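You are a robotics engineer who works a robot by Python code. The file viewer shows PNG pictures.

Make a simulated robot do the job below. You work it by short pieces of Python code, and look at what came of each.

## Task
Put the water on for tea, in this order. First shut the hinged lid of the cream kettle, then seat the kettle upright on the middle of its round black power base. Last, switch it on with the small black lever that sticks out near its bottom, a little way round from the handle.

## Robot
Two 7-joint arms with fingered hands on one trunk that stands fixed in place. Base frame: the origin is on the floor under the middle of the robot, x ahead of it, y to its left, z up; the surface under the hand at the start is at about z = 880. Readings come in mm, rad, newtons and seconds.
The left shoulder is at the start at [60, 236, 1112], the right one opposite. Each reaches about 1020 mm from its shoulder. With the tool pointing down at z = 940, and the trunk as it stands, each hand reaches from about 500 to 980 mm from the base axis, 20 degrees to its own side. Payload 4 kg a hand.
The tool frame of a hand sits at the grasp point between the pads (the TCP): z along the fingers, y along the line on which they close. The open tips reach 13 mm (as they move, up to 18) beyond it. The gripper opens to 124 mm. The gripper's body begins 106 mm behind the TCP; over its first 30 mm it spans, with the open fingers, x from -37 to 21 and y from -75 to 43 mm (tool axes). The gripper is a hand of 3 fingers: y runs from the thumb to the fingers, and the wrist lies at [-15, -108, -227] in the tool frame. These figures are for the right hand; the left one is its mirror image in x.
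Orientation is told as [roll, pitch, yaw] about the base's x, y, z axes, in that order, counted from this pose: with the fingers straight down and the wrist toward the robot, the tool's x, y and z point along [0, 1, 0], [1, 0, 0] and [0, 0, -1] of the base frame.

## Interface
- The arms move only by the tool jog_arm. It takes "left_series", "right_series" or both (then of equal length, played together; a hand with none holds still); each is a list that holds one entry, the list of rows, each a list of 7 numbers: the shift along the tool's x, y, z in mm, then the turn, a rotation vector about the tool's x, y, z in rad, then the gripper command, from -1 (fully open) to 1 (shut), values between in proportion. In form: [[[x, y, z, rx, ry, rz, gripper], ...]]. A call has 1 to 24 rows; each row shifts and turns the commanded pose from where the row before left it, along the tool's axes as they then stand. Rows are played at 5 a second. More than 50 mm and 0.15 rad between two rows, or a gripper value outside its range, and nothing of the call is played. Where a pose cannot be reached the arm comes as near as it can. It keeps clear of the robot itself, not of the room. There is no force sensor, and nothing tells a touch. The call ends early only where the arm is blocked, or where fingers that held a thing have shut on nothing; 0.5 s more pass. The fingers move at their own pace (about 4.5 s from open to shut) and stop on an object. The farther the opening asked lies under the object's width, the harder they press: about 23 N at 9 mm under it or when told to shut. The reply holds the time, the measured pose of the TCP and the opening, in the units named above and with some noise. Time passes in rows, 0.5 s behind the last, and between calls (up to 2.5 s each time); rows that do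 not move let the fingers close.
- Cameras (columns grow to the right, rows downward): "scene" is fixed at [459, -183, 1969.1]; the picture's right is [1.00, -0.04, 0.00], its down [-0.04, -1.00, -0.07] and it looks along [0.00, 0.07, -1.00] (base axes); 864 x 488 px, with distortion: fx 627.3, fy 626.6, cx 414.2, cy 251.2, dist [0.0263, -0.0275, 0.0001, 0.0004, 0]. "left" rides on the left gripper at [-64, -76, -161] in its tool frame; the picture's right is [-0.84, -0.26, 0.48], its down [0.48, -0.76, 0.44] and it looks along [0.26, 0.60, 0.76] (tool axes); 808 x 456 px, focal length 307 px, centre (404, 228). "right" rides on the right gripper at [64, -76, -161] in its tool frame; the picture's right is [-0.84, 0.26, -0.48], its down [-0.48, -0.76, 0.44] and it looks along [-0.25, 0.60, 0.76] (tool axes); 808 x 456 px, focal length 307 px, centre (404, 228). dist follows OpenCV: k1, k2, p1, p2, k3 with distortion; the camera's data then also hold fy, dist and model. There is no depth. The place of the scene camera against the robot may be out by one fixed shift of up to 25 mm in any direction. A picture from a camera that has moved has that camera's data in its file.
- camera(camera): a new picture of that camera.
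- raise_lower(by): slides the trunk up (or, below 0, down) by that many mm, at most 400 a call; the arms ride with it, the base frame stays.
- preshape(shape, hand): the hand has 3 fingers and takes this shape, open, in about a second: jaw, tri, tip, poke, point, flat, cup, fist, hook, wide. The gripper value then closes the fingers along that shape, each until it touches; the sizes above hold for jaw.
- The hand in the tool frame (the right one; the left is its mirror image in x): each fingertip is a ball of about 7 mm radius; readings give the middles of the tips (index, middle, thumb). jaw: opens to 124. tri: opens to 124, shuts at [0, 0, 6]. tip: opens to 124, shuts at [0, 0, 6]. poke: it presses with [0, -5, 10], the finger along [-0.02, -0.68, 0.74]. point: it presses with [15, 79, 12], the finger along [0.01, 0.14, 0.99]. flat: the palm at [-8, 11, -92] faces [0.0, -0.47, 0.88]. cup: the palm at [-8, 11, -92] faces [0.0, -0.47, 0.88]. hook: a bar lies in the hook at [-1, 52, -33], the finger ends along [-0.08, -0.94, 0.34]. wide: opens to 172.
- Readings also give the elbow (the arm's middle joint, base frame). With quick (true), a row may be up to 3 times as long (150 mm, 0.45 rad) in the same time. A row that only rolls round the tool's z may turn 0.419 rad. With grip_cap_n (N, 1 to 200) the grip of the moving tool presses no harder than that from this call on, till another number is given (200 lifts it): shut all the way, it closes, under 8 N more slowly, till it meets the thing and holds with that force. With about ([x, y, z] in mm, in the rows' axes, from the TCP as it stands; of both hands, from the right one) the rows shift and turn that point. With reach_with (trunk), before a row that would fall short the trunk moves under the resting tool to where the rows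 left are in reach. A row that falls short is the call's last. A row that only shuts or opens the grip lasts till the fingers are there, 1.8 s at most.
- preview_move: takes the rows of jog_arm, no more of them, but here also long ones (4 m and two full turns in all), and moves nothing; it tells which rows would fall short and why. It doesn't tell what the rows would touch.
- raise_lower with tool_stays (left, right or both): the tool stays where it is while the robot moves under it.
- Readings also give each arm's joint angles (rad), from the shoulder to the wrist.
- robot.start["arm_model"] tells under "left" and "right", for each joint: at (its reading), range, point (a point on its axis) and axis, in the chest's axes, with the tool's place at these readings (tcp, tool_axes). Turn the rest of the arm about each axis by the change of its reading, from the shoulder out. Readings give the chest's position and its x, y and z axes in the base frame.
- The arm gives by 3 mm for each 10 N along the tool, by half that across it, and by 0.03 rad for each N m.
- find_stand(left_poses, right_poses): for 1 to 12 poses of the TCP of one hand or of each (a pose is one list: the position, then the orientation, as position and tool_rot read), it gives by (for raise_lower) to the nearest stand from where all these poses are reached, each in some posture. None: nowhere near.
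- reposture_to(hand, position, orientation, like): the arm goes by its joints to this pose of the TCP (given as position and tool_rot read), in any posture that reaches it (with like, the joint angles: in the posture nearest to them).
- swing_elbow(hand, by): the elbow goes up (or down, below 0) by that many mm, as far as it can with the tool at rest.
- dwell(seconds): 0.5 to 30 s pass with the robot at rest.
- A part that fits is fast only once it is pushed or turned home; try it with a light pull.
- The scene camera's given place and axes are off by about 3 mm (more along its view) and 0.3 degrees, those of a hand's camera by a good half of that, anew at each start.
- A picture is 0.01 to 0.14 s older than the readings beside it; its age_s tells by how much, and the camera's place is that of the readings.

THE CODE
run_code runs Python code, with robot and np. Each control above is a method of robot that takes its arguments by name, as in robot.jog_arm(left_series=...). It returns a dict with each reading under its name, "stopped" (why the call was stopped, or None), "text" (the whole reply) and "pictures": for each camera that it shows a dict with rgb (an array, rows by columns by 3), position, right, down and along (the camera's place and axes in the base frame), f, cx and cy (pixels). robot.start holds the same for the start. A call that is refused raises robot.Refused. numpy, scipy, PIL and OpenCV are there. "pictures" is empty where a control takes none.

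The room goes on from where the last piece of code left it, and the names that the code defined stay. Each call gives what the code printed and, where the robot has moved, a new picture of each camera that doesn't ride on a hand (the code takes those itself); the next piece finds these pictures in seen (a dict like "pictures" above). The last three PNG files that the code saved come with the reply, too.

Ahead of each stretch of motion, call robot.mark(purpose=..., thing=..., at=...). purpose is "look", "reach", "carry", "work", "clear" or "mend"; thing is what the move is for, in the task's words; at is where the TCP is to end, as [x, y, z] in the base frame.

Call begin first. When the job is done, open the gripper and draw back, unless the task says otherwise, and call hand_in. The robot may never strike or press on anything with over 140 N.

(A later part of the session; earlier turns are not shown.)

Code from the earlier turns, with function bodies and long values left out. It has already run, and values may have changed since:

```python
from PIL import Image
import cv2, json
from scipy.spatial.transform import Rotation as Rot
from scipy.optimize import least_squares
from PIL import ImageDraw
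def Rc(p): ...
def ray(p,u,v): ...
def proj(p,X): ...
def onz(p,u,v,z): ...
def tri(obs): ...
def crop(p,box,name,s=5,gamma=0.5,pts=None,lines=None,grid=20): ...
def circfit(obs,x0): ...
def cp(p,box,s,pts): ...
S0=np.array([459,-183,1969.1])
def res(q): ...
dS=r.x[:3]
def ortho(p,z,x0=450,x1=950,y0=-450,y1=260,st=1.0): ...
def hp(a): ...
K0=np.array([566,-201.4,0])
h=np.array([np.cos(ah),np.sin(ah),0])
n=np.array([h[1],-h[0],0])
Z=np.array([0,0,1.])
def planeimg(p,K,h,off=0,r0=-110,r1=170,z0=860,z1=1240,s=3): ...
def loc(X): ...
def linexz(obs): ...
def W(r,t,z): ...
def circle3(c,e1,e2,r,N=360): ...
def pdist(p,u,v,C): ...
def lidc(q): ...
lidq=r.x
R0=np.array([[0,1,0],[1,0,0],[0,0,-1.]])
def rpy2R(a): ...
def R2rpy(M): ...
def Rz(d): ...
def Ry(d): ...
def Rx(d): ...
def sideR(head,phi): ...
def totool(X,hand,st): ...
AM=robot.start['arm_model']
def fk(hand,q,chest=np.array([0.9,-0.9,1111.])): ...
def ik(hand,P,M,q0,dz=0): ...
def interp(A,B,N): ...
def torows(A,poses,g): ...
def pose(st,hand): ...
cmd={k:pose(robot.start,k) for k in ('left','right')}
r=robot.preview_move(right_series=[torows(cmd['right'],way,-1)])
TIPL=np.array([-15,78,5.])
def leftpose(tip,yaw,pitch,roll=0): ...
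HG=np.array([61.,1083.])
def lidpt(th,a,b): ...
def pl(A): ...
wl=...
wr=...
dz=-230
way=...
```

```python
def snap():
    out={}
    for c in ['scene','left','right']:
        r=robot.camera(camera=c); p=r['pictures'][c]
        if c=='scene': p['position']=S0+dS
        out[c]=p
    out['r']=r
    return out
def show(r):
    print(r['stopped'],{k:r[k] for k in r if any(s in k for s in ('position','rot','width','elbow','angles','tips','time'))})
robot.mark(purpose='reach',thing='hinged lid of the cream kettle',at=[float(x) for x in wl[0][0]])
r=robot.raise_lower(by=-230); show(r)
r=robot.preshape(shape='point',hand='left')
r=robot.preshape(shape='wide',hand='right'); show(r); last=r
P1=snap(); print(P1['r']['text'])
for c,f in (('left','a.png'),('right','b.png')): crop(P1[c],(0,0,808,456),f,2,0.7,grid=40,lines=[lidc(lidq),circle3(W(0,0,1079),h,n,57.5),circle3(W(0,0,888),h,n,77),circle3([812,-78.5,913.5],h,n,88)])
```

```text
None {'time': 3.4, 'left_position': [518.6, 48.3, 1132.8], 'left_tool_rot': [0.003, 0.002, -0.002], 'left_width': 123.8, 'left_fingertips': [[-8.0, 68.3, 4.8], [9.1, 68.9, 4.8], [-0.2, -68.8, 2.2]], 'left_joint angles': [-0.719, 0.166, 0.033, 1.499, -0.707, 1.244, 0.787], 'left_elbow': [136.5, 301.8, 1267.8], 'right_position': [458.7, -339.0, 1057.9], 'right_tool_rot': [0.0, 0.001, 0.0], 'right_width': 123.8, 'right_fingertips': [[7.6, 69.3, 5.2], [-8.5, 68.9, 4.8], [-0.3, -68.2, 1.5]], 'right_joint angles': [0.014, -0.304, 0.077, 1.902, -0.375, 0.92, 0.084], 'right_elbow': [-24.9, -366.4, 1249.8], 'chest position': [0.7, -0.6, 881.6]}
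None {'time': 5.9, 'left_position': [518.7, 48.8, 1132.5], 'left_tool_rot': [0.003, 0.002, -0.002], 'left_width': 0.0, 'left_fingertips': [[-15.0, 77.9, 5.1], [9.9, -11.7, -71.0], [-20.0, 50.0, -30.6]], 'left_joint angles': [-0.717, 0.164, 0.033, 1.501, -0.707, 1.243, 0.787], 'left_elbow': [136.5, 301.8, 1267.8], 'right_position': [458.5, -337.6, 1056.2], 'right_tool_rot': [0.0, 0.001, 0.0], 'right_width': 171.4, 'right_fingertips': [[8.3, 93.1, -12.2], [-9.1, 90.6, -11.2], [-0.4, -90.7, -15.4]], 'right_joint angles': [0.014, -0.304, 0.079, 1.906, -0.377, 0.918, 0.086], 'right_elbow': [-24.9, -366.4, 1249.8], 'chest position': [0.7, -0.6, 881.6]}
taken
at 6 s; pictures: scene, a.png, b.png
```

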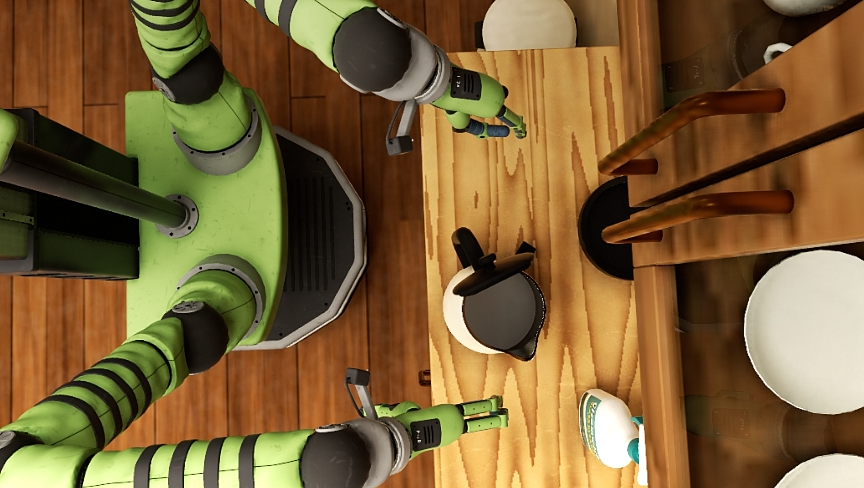

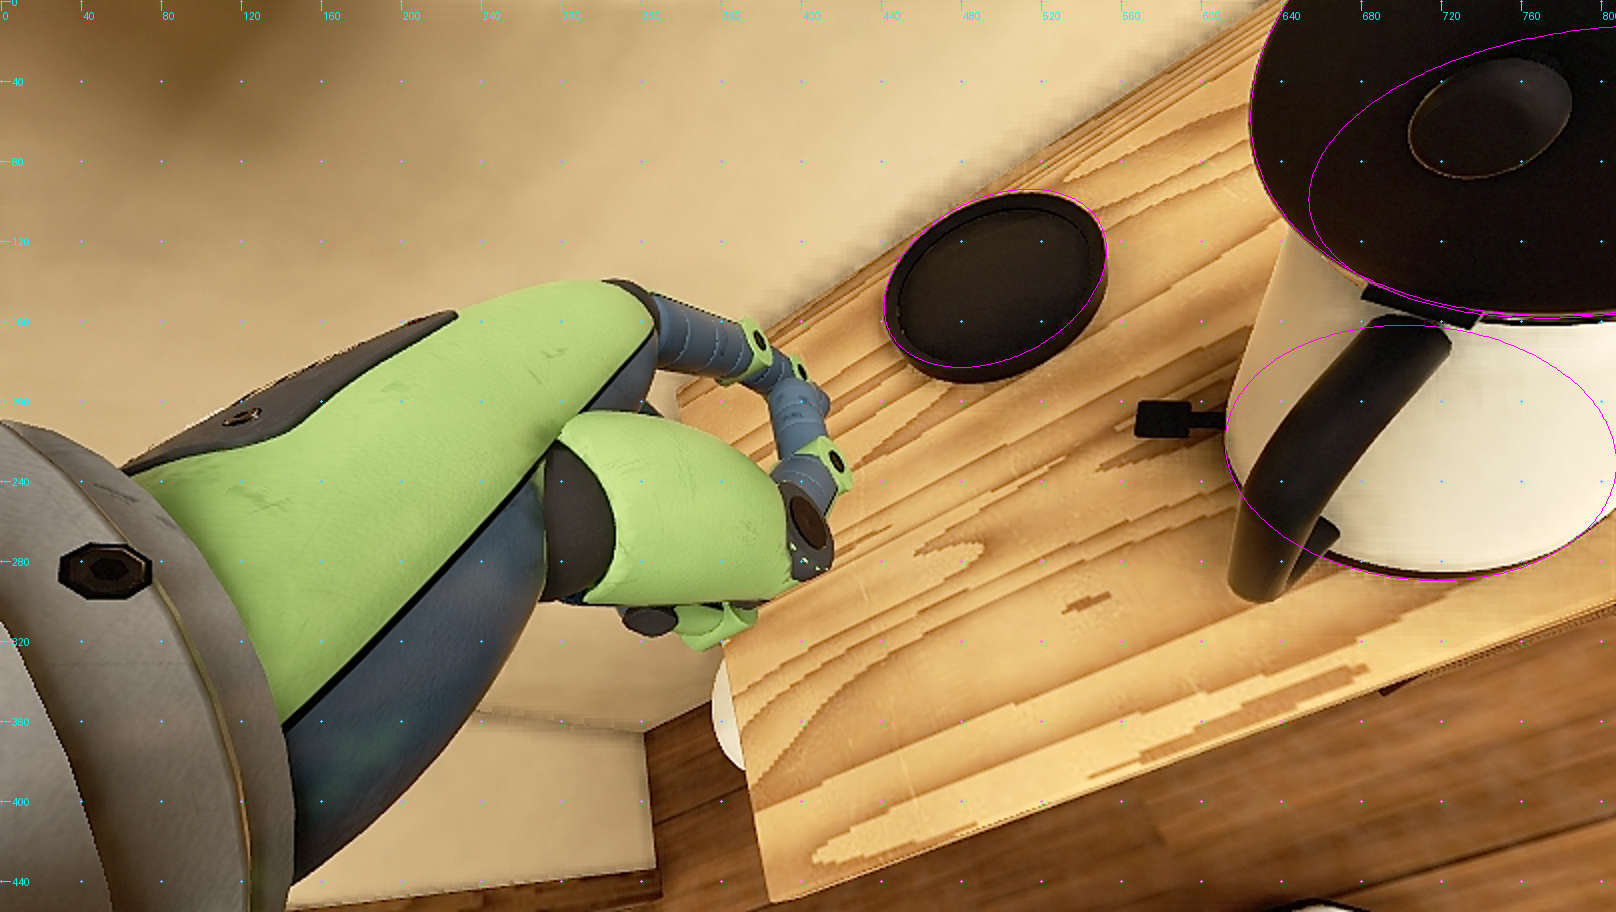

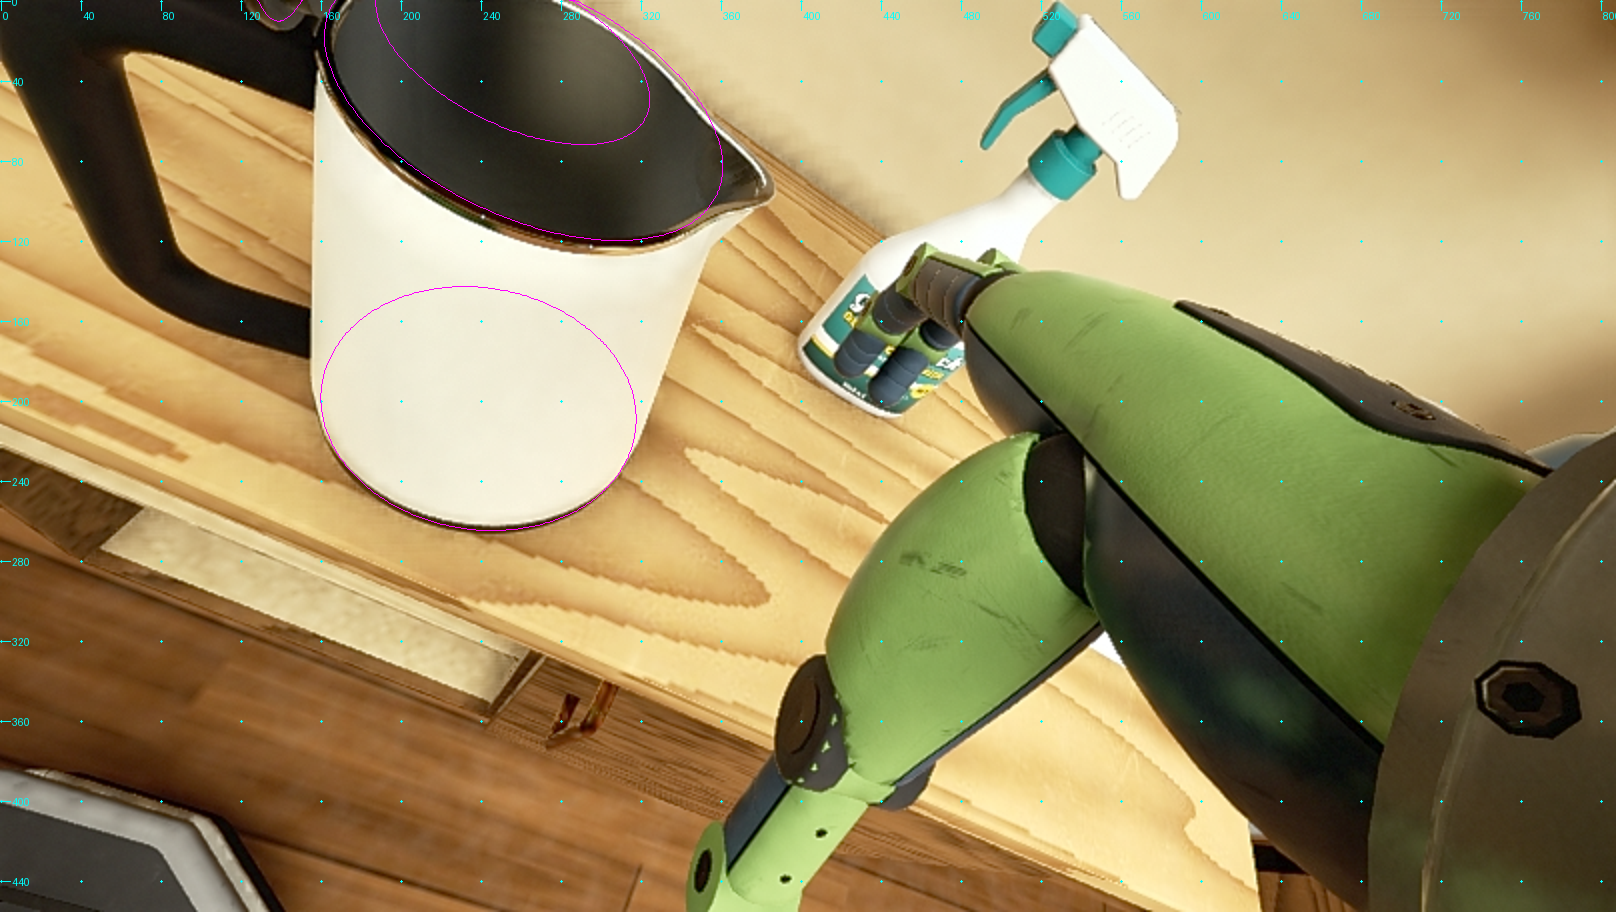

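```python
from scipy.interpolate import CubicSpline, PchipInterpolator
def smooth(way,N,ease=True):
    # way: list of poses incl. start; spline through them, eased in time
    P=np.array([w[0] for w in way]); M0=way[0][1]; V=np.array([Rot.from_matrix(M0.T@w[1]).as_rotvec() for w in way])
    d=np.r_[0,np.cumsum(np.hypot(np.linalg.norm(np.diff(P,axis=0),axis=1),200*np.linalg.norm(np.diff(V,axis=0),axis=1))+1e-6)];d/=d[-1]
    f=PchipInterpolator(d,np.hstack([P,V])); t=np.arange(1,N+1)/N
    s=0.3*t+0.7*(3*t*t-2*t**3) if ease else t
    return [(x[:3],M0@Rot.from_rotvec(x[3:]).as_matrix()) for x in f(s)]
def seg(a,b,r,k=4): return [np.r_[np.array(a)+(np.array(b)-np.array(a))*s,r] for s in np.linspace(0,1,k)]
HR=np.array(seg([0,-91,-15],[0,-75,-28],9)+seg([0,-75,-28],[3,-48,-66],11)+seg([3,-45,-68],[3,-15,-108],20)+seg([8,93,-12],[10,85,-62],9)+seg([-9,91,-11],[-12,98,-62],9)+seg([10,85,-62],[10,40,-85],10)+seg([-12,98,-62],[-12,45,-85],10)+seg([-3,30,-100],[-8,-40,-140],28)+seg([-15,-60,-165],[-15,-108,-227],52)+[[64,-80,-168,28]])
HL=np.array(seg([-15,78,5],[-12,66,-50],8)+seg([-12,66,-50],[-10,40,-85],10)+seg([-20,50,-31],[-10,20,-30],9)+seg([-10,20,-30],[-3,-10,-50],12)+seg([-3,-10,-55],[-3,-15,-108],20)+seg([10,40,-85],[10,25,-35],10)+seg([3,30,-100],[8,-40,-140],28)+seg([15,-60,-165],[15,-108,-227],52)+[[-64,-80,-168,28]])
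def kettle_sph(K,ang,dz=0,lid=0):
    hh=Rz(ang)@[1,0,0];nn=Rz(ang-90)@[1,0,0];w=lambda r,t,z:K*[1,1,0]+r*hh+t*nn+(z+dz)*Z
    o={'handle':seg(w(60,0,1064),w(100,0,1062),11,6)+seg(w(100,0,1062),w(121,0,1040),11)+seg(w(121,0,1040),w(124,0,940),11,12)+seg(w(120,0,932),w(78,0,924),11,6),'spout':seg(w(-55,0,1050),w(-72,0,1073),8)}
    return {k:np.array(v) for k,v in o.items()}
def world(H,A): return np.c_[H[:,:3]@A[1].T+A[0],H[:,3]]
def dss(a,b): return (np.linalg.norm(a[:,None,:3]-b[None,:,:3],axis=2)-a[:,None,3]-b[None,:,3]).min()
def dbody(a,K,dz=0):
    z=a[:,2]-dz; rr=np.hypot(a[:,0]-K[0],a[:,1]-K[1])-np.interp(z,[888,930,1085],[78,77,58]); up=z-1085
    return (np.where(up>0,np.hypot(np.maximum(rr,0),up),rr)-a[:,3]).min()
def clear(H,A,K=K0,ang=114.4,dz=0):
    a=world(H,A); ks=kettle_sph(K,ang,dz); return [round(float(x)) for x in (dbody(a,K,dz),dss(a,ks['handle']),dss(a,ks['spout']),(a[:,2]-a[:,3]).min()-888)]
cmd={k:pose(last,k) for k in ('left','right')}
Rg=sideR(23,22); Pg=W(0,8,1035)
Lpre=leftpose(lidpt(82,104,32),-30,-8); Rpre=(Pg-62*Rg[:,2],Rg)
N=16
pL=smooth([cmd['left'],Lpre],N); pR=smooth([cmd['right'],Rpre],N)
for a,b in zip(pL,pR): print(clear(HL,a),clear(HR,b),round(dss(world(HL,a),world(HR,b))),(b[0]+b[1]@[-15,-108,-227]).round())
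rl,rr=torows(cmd['left'],pL,-1),torows(cmd['right'],pR,-1)
print(np.linalg.norm(np.array(rr)[:,3:6],axis=1).max())
print(robot.preview_move(left_series=[rl],right_series=[rr])['text'])
```

```text
[172, 150, 276, 233] [60, 163, 59, 172] 217 [ 348. -353. 1281.]
[166, 145, 270, 236] [60, 163, 57, 170] 212 [ 343. -353. 1277.]
[158, 139, 262, 239] [60, 163, 56, 168] 207 [ 337. -352. 1271.]
[149, 131, 253, 243] [60, 164, 55, 164] 200 [ 330. -349. 1263.]
[139, 123, 244, 248] [60, 164, 54, 162] 193 [ 322. -345. 1253.]
[129, 116, 234, 252] [60, 165, 54, 159] 186 [ 313. -339. 1242.]
[120, 109, 224, 258] [60, 155, 54, 157] 179 [ 305. -330. 1229.]
[112, 103, 214, 263] [60, 140, 54, 156] 172 [ 297. -319. 1214.]
[105, 100, 206, 268] [59, 123, 53, 156] 165 [ 290. -305. 1200.]
[100, 98, 198, 273] [57, 107, 53, 156] 159 [ 285. -289. 1185.]
[97, 99, 192, 278] [55, 92, 51, 158] 153 [ 281. -272. 1171.]
[96, 100, 186, 283] [48, 77, 50, 159] 149 [ 279. -255. 1159.]
[96, 102, 182, 287] [43, 65, 49, 162] 140 [ 278. -239. 1148.]
[97, 105, 179, 290] [39, 54, 47, 162] 130 [ 278. -225. 1140.]
[98, 107, 176, 293] [37, 46, 47, 159] 122 [ 279. -213. 1133.]
[99, 108, 175, 294] [36, 41, 46, 157] 117 [ 279. -206. 1129.]
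0.1357458867159228
every row is in reach
left fingertips at the last pose, as now bent (base frame): [[533.0, -129.0, 1191.0], [459.0, -57.0, 1253.0], [502.0, -117.0, 1223.0]]
right fingertips at the last pose, as now bent (base frame): [[549.0, -310.0, 1072.0], [543.0, -310.0, 1056.0], [472.0, -143.0, 1065.0]]
at 6 s; pictures: scene
```

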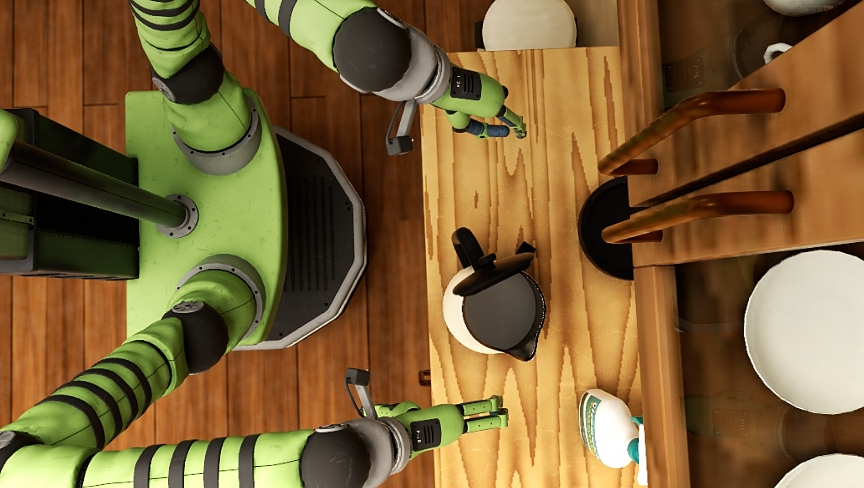

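```python
grip={'left':-1,'right':-1}
def go(left=None,right=None,gl=None,gr=None,**kw):
    global last
    a={}
    if left is not None: a['left_series']=[torows(cmd['left'],left,grip['left'] if gl is None else gl)]
    if right is not None: a['right_series']=[torows(cmd['right'],right,grip['right'] if gr is None else gr)]
    r=robot.jog_arm(**a,**kw); last=r
    for k,pp in (('left',left),('right',right)):
        if pp is not None:
            cmd[k]=pp[-1]; grip[k]=a[k+'_series'][0][-1][6]
            m=pose(r,k); print(k,'err',(m[0]-cmd[k][0]).round(1),Rot.from_matrix(m[1]@cmd[k][1].T).as_rotvec().round(3))
    show(r); return r
def mark(p,t,A): robot.mark(purpose=p,thing=t,at=[round(float(x),1) for x in A[0]])
Lpre=leftpose(lidpt(82,105,30),-30,-8)
pL=smooth([cmd['left'],leftpose([552,-55,1180],-17,-5),Lpre],N)
mark('reach','hinged lid of the cream kettle',Lpre)
r=go(pL,pR,gr=-0.88)
P2=snap()
for c,f in (('left','a.png'),('right','b.png')): crop(P2[c],(0,0,808,456),f,2,0.7,grid=40,lines=[lidc(lidq),circle3(W(0,0,1079),h,n,57.5),circle3(W(0,0,888),h,n,77),circle3([812,-78.5,913.5],h,n,88)])
planeimg(P2['right'],K0,h).save('c.png')
```

```text
left err [ 0.4  1.6 -1.2] [ 0.001 -0.001  0.007]
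right err [ 0.  -0.8  1.5] [-0.001  0.004 -0.002]
None {'time': 10.6, 'left_position': [475.0, -78.5, 1184.0], 'left_tool_rot': [0.001, -0.14, -0.517], 'left_width': 0.0, 'left_fingertips': [[-15.0, 77.9, 5.1], [9.9, -11.7, -71.0], [-20.0, 50.0, -30.6]], 'left_joint angles': [-0.778, 0.218, 0.178, 1.401, -0.574, 1.091, 0.459], 'left_elbow': [143.0, 279.3, 1271.1], 'right_position': [520.4, -221.4, 1059.7], 'right_tool_rot': [1.183, 0.0, -1.171], 'right_width': 162.3, 'right_fingertips': [[8.4, 87.2, -8.9], [-9.2, 87.8, -8.2], [-0.1, -88.0, -9.6]], 'right_joint angles': [0.972, -0.799, 0.932, 2.456, 0.094, -0.093, 1.522], 'right_elbow': [-62.4, -112.8, 1240.7], 'chest position': [0.5, -0.2, 881.6]}
at 11 s; pictures: scene, a.png, b.png, c.png
```

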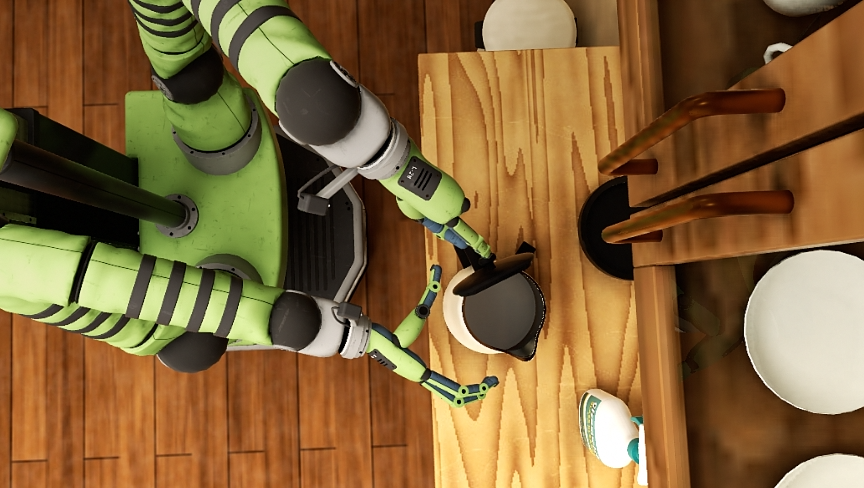

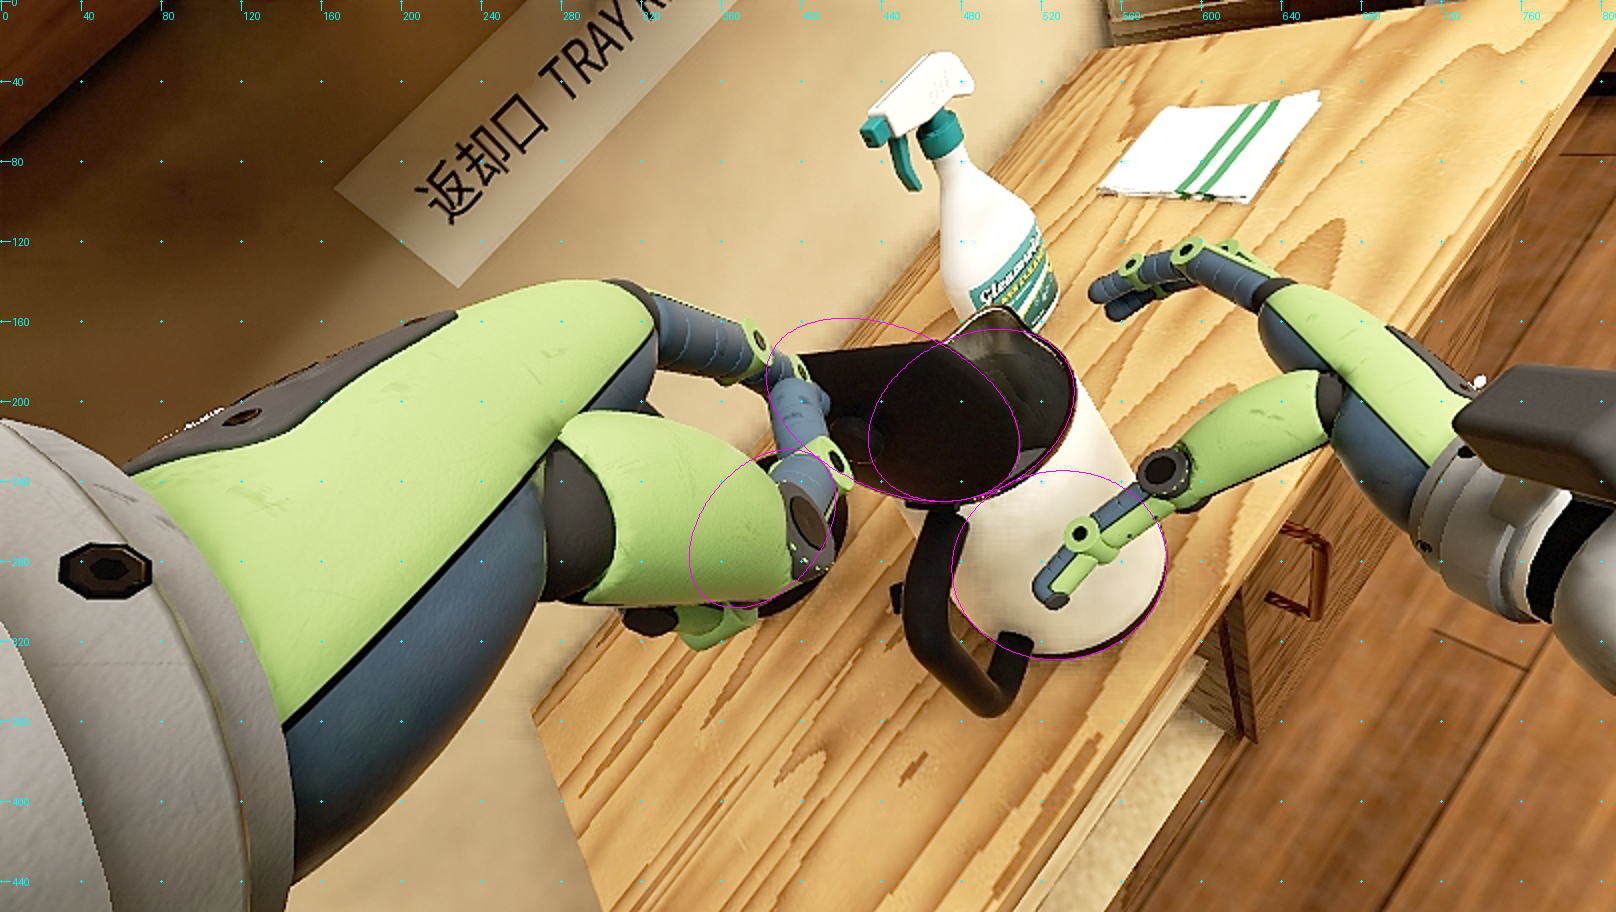

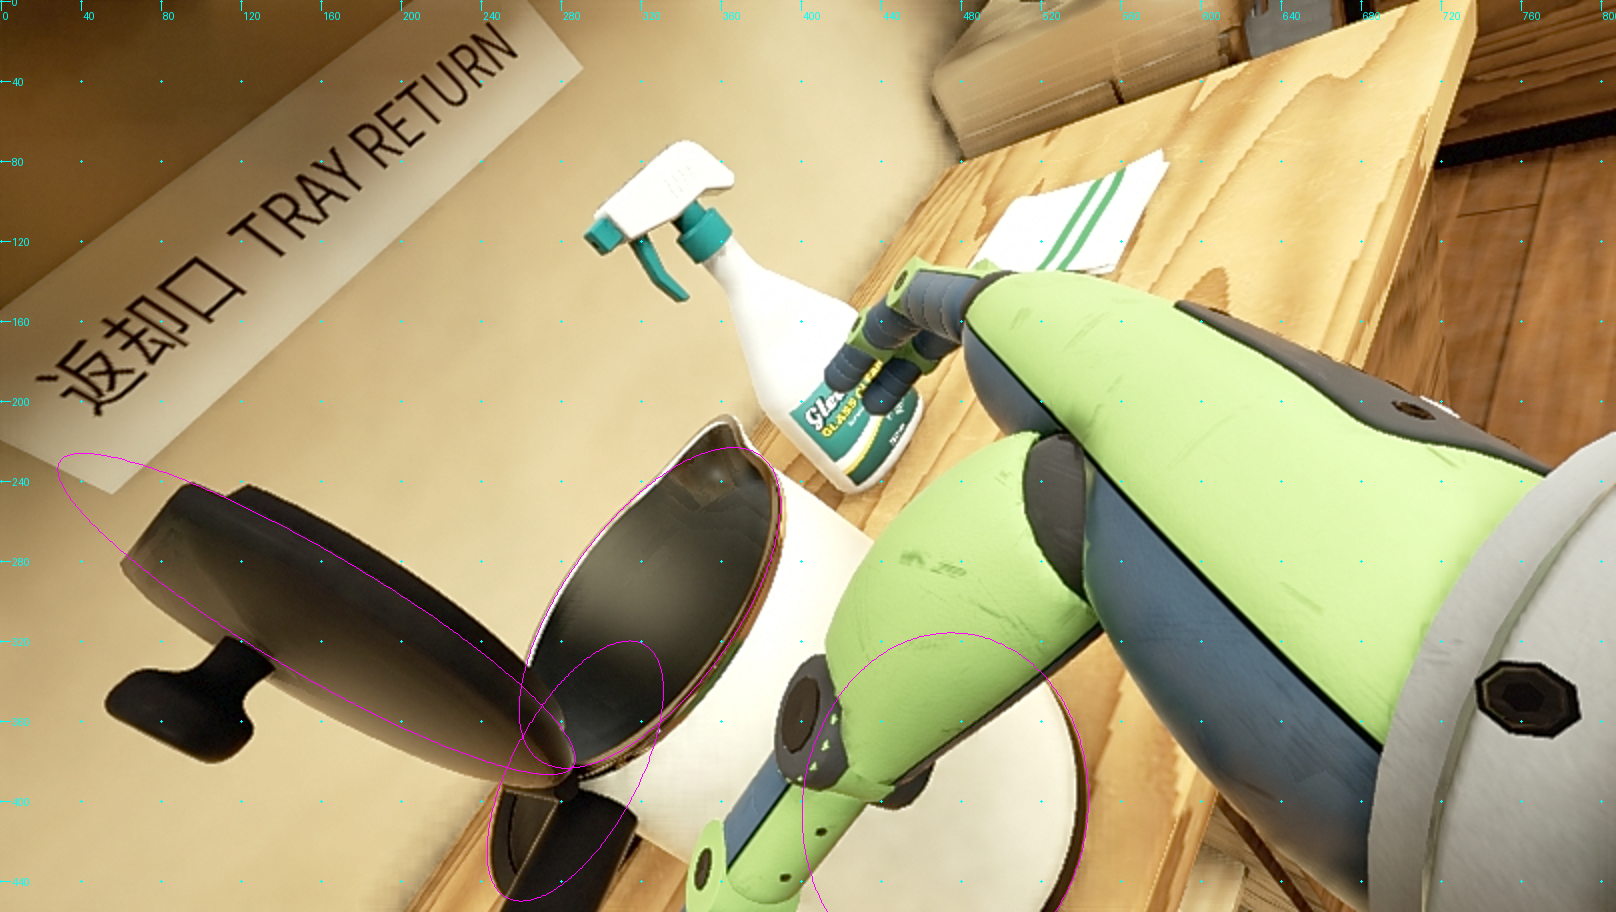

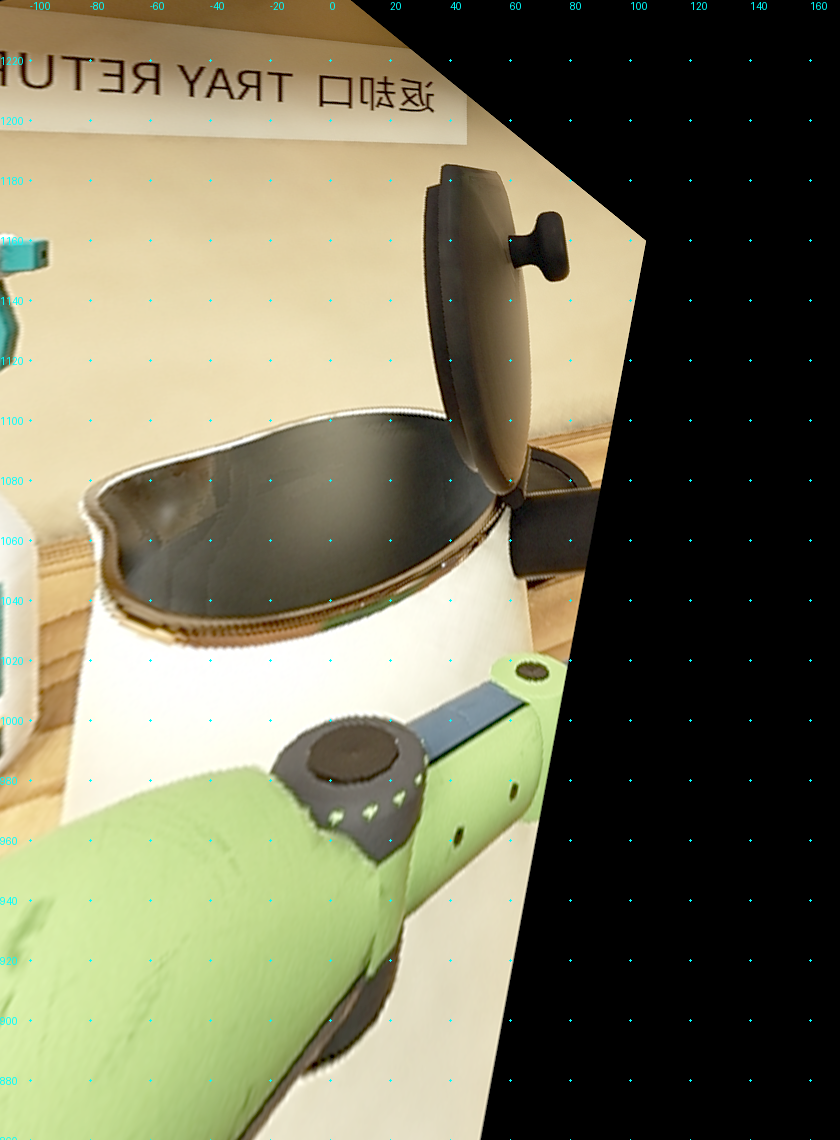

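```python
HG=np.array([62.5,1082.])
way=[cmd['left'],leftpose(lidpt(82,97,27)-20*n,-30,-8),leftpose(lidpt(82,80,19)-28*n,-30,-8)]
for th in (72,60,48,36,24,12): way.append(leftpose(lidpt(th,79,14)-28*n,-30,-8+8*(82-th)/82))
way.append(leftpose(lidpt(0,79,13.5)-28*n,-30,0))
pL=smooth(way,22)
print([round(dss(world(HL,a),world(HR,cmd['right']))) for a in pL])
mark('work','hinged lid of the cream kettle',way[-1])
r=go(pL)
P3=snap()
for c,f in (('left','a.png'),('right','b.png')): crop(P3[c],(0,0,808,456),f,2,0.7,grid=40,lines=[circle3(W(0,0,1079),h,n,57.5),circle3(W(0,0,888),h,n,77)])
planeimg(P3['right'],K0,h,z0=1000,z1=1160,r0=-100,r1=120,s=6).save('c.png')
```

```text
[113, 109, 105, 99, 94, 88, 83, 78, 74, 70, 67, 64, 62, 61, 60, 58, 53, 49, 44, 40, 36, 34]
left err [-0.4  1.1  1.4] [-0.001 -0.004  0.002]
None {'time': 15.4, 'left_position': [486.9, -174.9, 1101.9], 'left_tool_rot': [0.001, -0.004, -0.522], 'left_width': 0.0, 'left_fingertips': [[-15.0, 77.9, 5.1], [9.9, -11.7, -71.0], [-20.0, 50.0, -30.6]], 'left_joint angles': [-0.831, 0.469, 0.183, 1.307, -0.597, 1.103, 0.559], 'left_elbow': [198.6, 196.9, 1253.6], 'right_position': [520.3, -221.7, 1059.8], 'right_tool_rot': [1.183, 0.0, -1.171], 'right_width': 162.3, 'right_fingertips': [[8.4, 87.2, -8.9], [-9.2, 87.8, -8.2], [-0.1, -88.0, -9.6]], 'right_joint angles': [0.972, -0.801, 0.93, 2.456, 0.094, -0.091, 1.522], 'right_elbow': [-62.9, -109.2, 1240.3], 'chest position': [0.7, -0.5, 881.6]}
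at 15 s; pictures: scene, a.png, b.png, c.png
```

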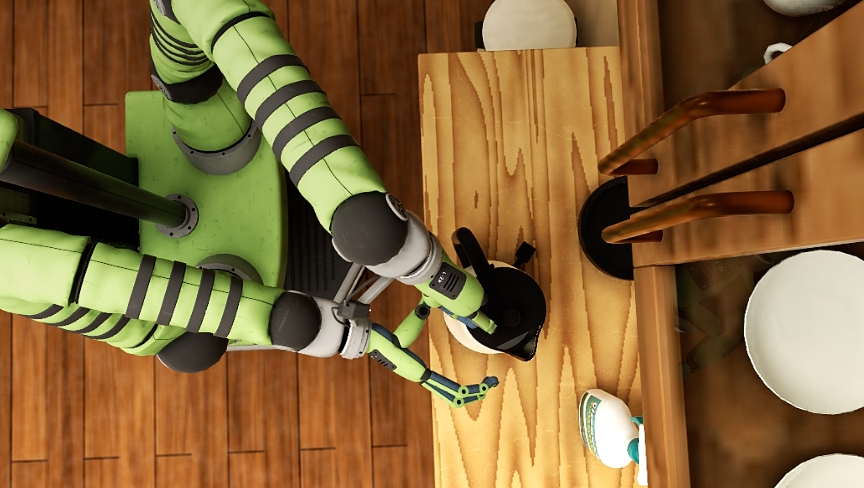

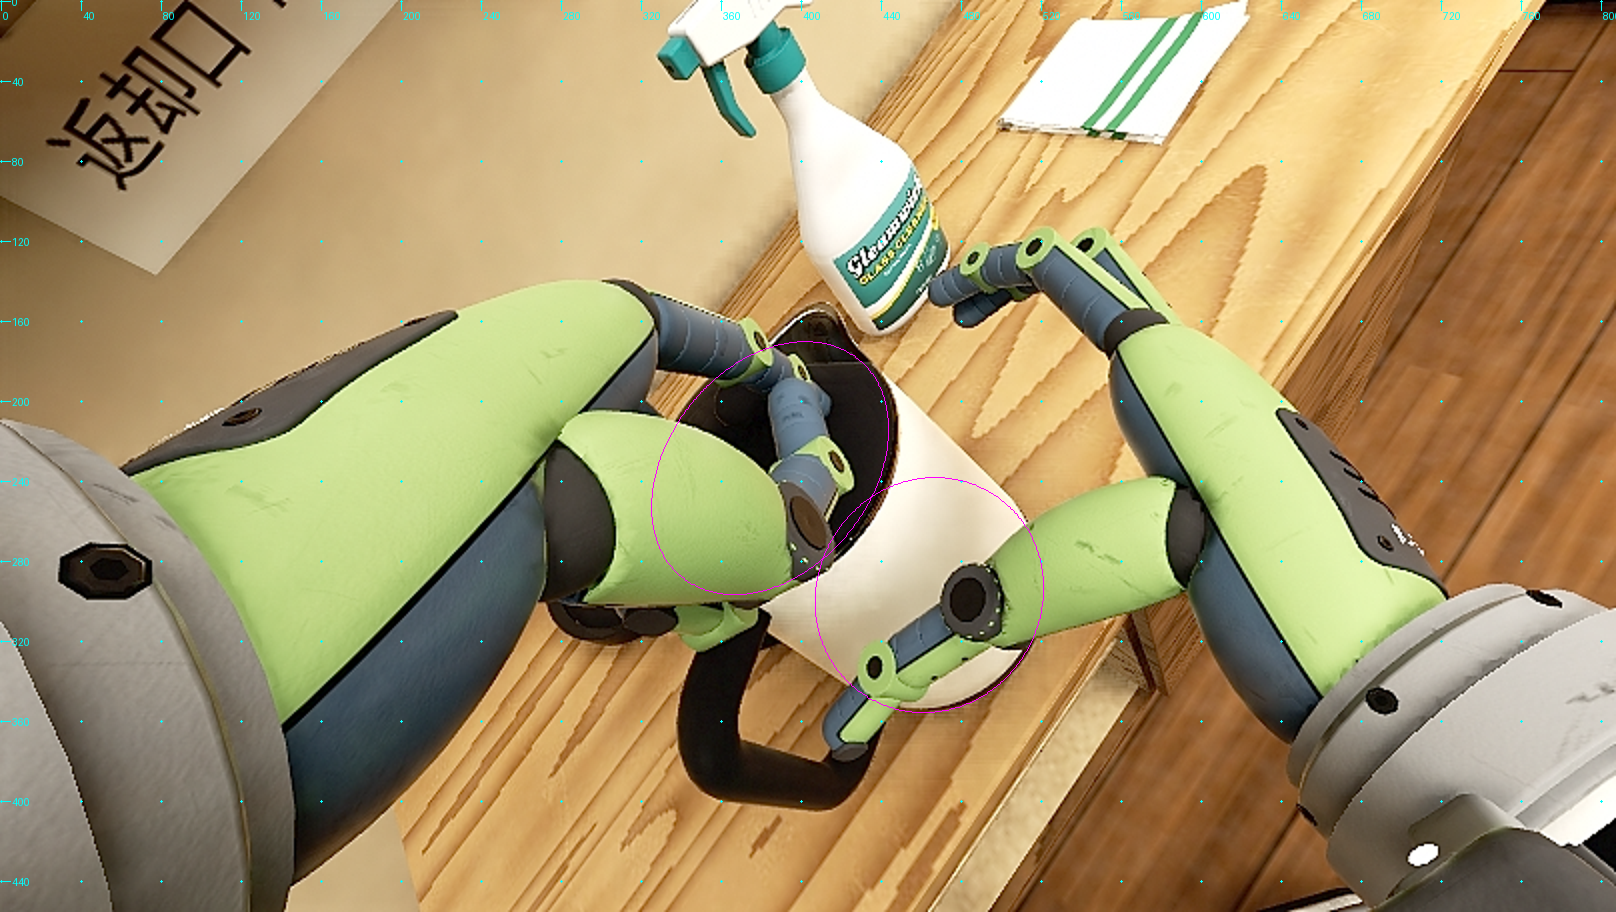

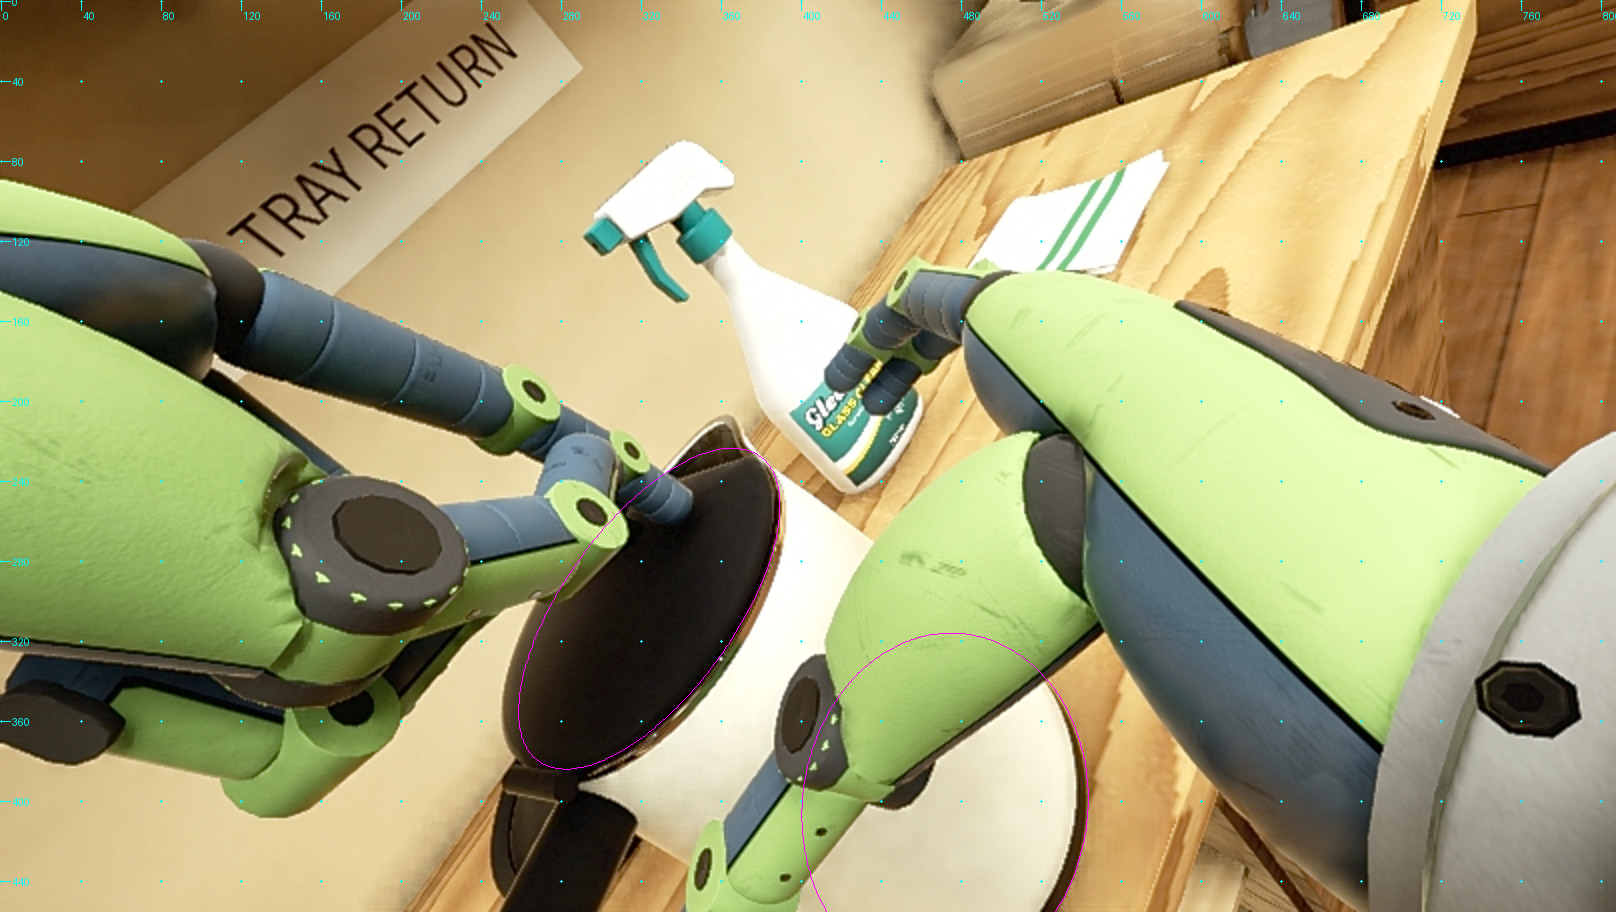

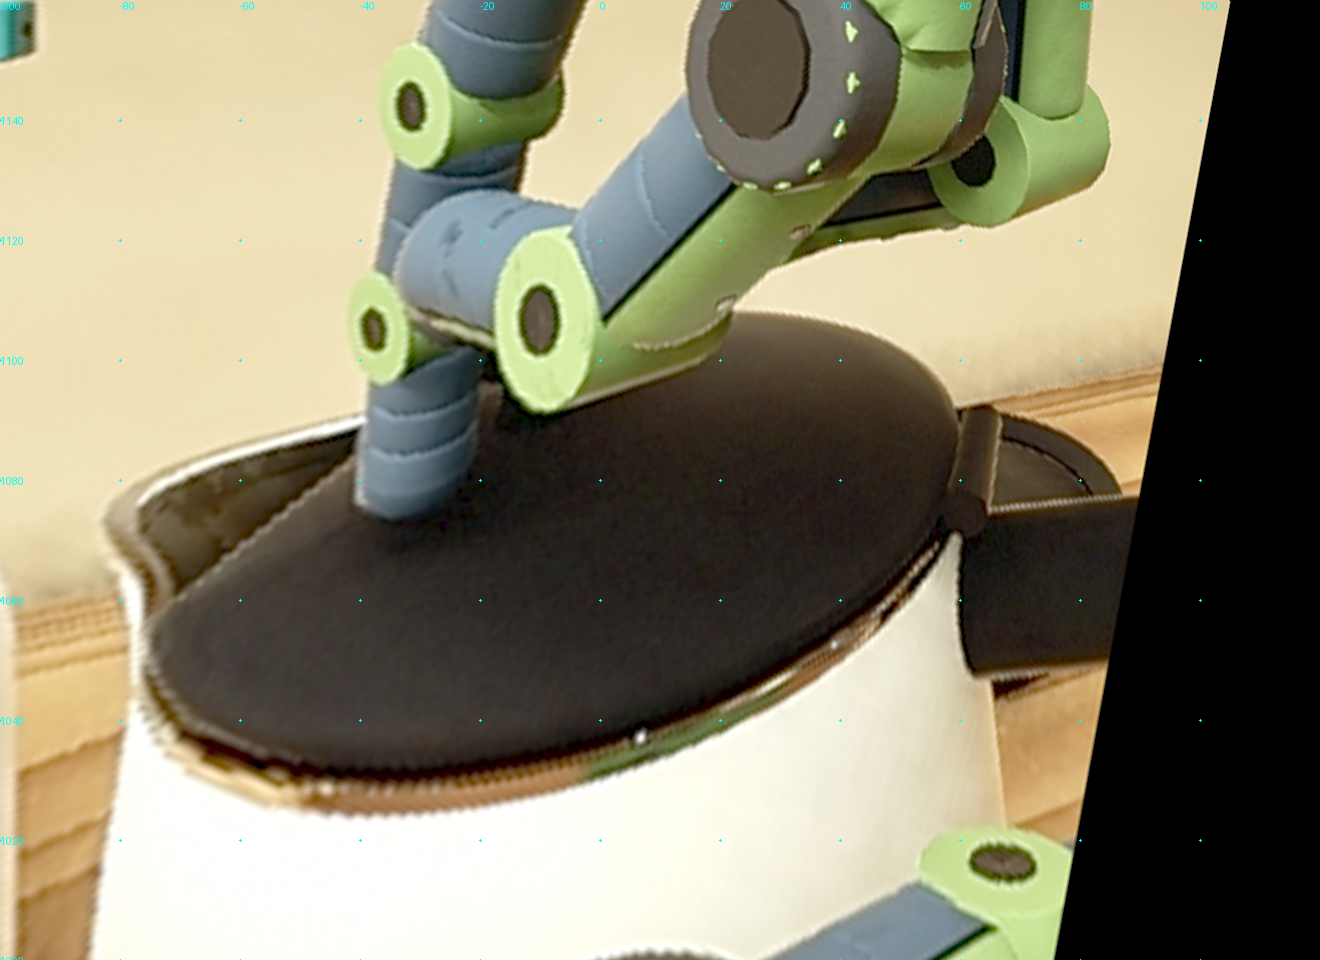

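```python
B=(cmd['left'][0]-5.5*Z,cmd['left'][1]); mark('work','hinged lid of the cream kettle',B)
r=go(interp(cmd['left'],B,3))
P4=snap()
planeimg(P4['right'],K0,h,z0=1000,z1=1160,r0=-100,r1=120,s=6).save('c.png')
def c2(p,x,y): return (p,x/2-.5,y/2-.5)
L2,L3,R2=P2['left'],P3['left'],P2['right']
for nm,ob in [('th ip',[c2(L2,1080,533),c2(L3,875,666),c2(R2,703,869)]),('th mcp',[c2(L2,1161,467),c2(L3,970,598),c2(R2,803,716)]),('idx pip',[c2(L2,1187,250),c2(L3,1036,246),c2(R2,900,280)]),('idx dip',[c2(L2,1131,264),c2(L3,973,259),c2(R2,857,326)]),('mid pip',[c2(L2,1228,248),c2(L3,1087,243)]),('idx tip',[c2(L2,1101,291),c2(L3,944,291),c2(R2,841,376)]),('mid tip',[c2(L2,1117,309),c2(L3,967,313),c2(R2,879,398)]),('th tip',[c2(L2,1050,592),c2(L3,846,737)])]:
    X,e=tri(ob); print(nm,totool(X,'right',last).round(1),e)
def toolimg(p,A,x=0,s=5):
    ys=np.arange(-130,130,1/s);zs=np.arange(90,-140,-1/s);a,b=np.meshgrid(ys,zs)
    X=np.stack([np.full(a.size,x),a.ravel(),b.ravel()],1)@A[1].T+A[0];uv=proj(p,X).astype(np.float32)
    im=Image.fromarray(cv2.remap(p['rgb'],uv[:,0].reshape(a.shape),uv[:,1].reshape(a.shape),cv2.INTER_CUBIC));d=ImageDraw.Draw(im)
    for y in range(-120,130,20):
        d.text(((y+130)*s,0),str(y),fill=(0,255,255))
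        for z in range(-120,90,20):
            d.ellipse([(y+130)*s-1,(90-z)*s-1,(y+130)*s+1,(90-z)*s+1],fill=(0,255,255)); d.text((0,(90-z)*s),str(z),fill=(0,255,255))
    return im,d
im,d=toolimg(P2['scene'],pose(last,'right'))
d.ellipse([(4-64+130)*5,(90+8-64)*5,(4+64+130)*5,(90+8+64)*5],outline=(255,0,255)); im.save('a.png')
```

```text
left err [-0.7 -0.5  1.2] [-0.001 -0.004  0.002]
None {'time': 16.4, 'left_position': [486.6, -176.5, 1096.2], 'left_tool_rot': [0.001, -0.004, -0.522], 'left_width': 0.0, 'left_fingertips': [[-15.0, 77.9, 5.1], [9.9, -11.7, -71.0], [-20.0, 50.0, -30.6]], 'left_joint angles': [-0.827, 0.464, 0.182, 1.332, -0.599, 1.086, 0.567], 'left_elbow': [196.8, 200.0, 1255.8], 'right_position': [520.3, -221.7, 1059.8], 'right_tool_rot': [1.183, 0.0, -1.171], 'right_width': 162.3, 'right_fingertips': [[8.4, 87.2, -8.9], [-9.2, 87.8, -8.2], [-0.1, -88.0, -9.6]], 'right_joint angles': [0.972, -0.801, 0.93, 2.456, 0.094, -0.091, 1.522], 'right_elbow': [-62.9, -109.2, 1240.3], 'chest position': [0.6, -0.4, 881.6]}
th ip [ 13.6 -69.8 -33.2] [0.9, 2.6, 2.0]
th mcp [ 18.3 -46.9 -66.8] [1.2, 2.5, 2.5]
idx pip [ 21.   72.3 -63.9] [0.7, 2.0, 1.3]
idx dip [ 18.4  83.1 -33.3] [0.5, 1.7, 1.3]
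mid pip [  1.4  86.7 -70.4] [0.1, 0.1]
idx tip [ 10.7  81.6 -12. ] [0.7, 2.1, 1.7]
mid tip [ -6.4  83.  -10.6] [0.7, 1.5, 1.0]
th tip [ -2.4 -90.3 -11.7] [1.0, 1.0]
at 16 s; pictures: scene, c.png, a.png
```

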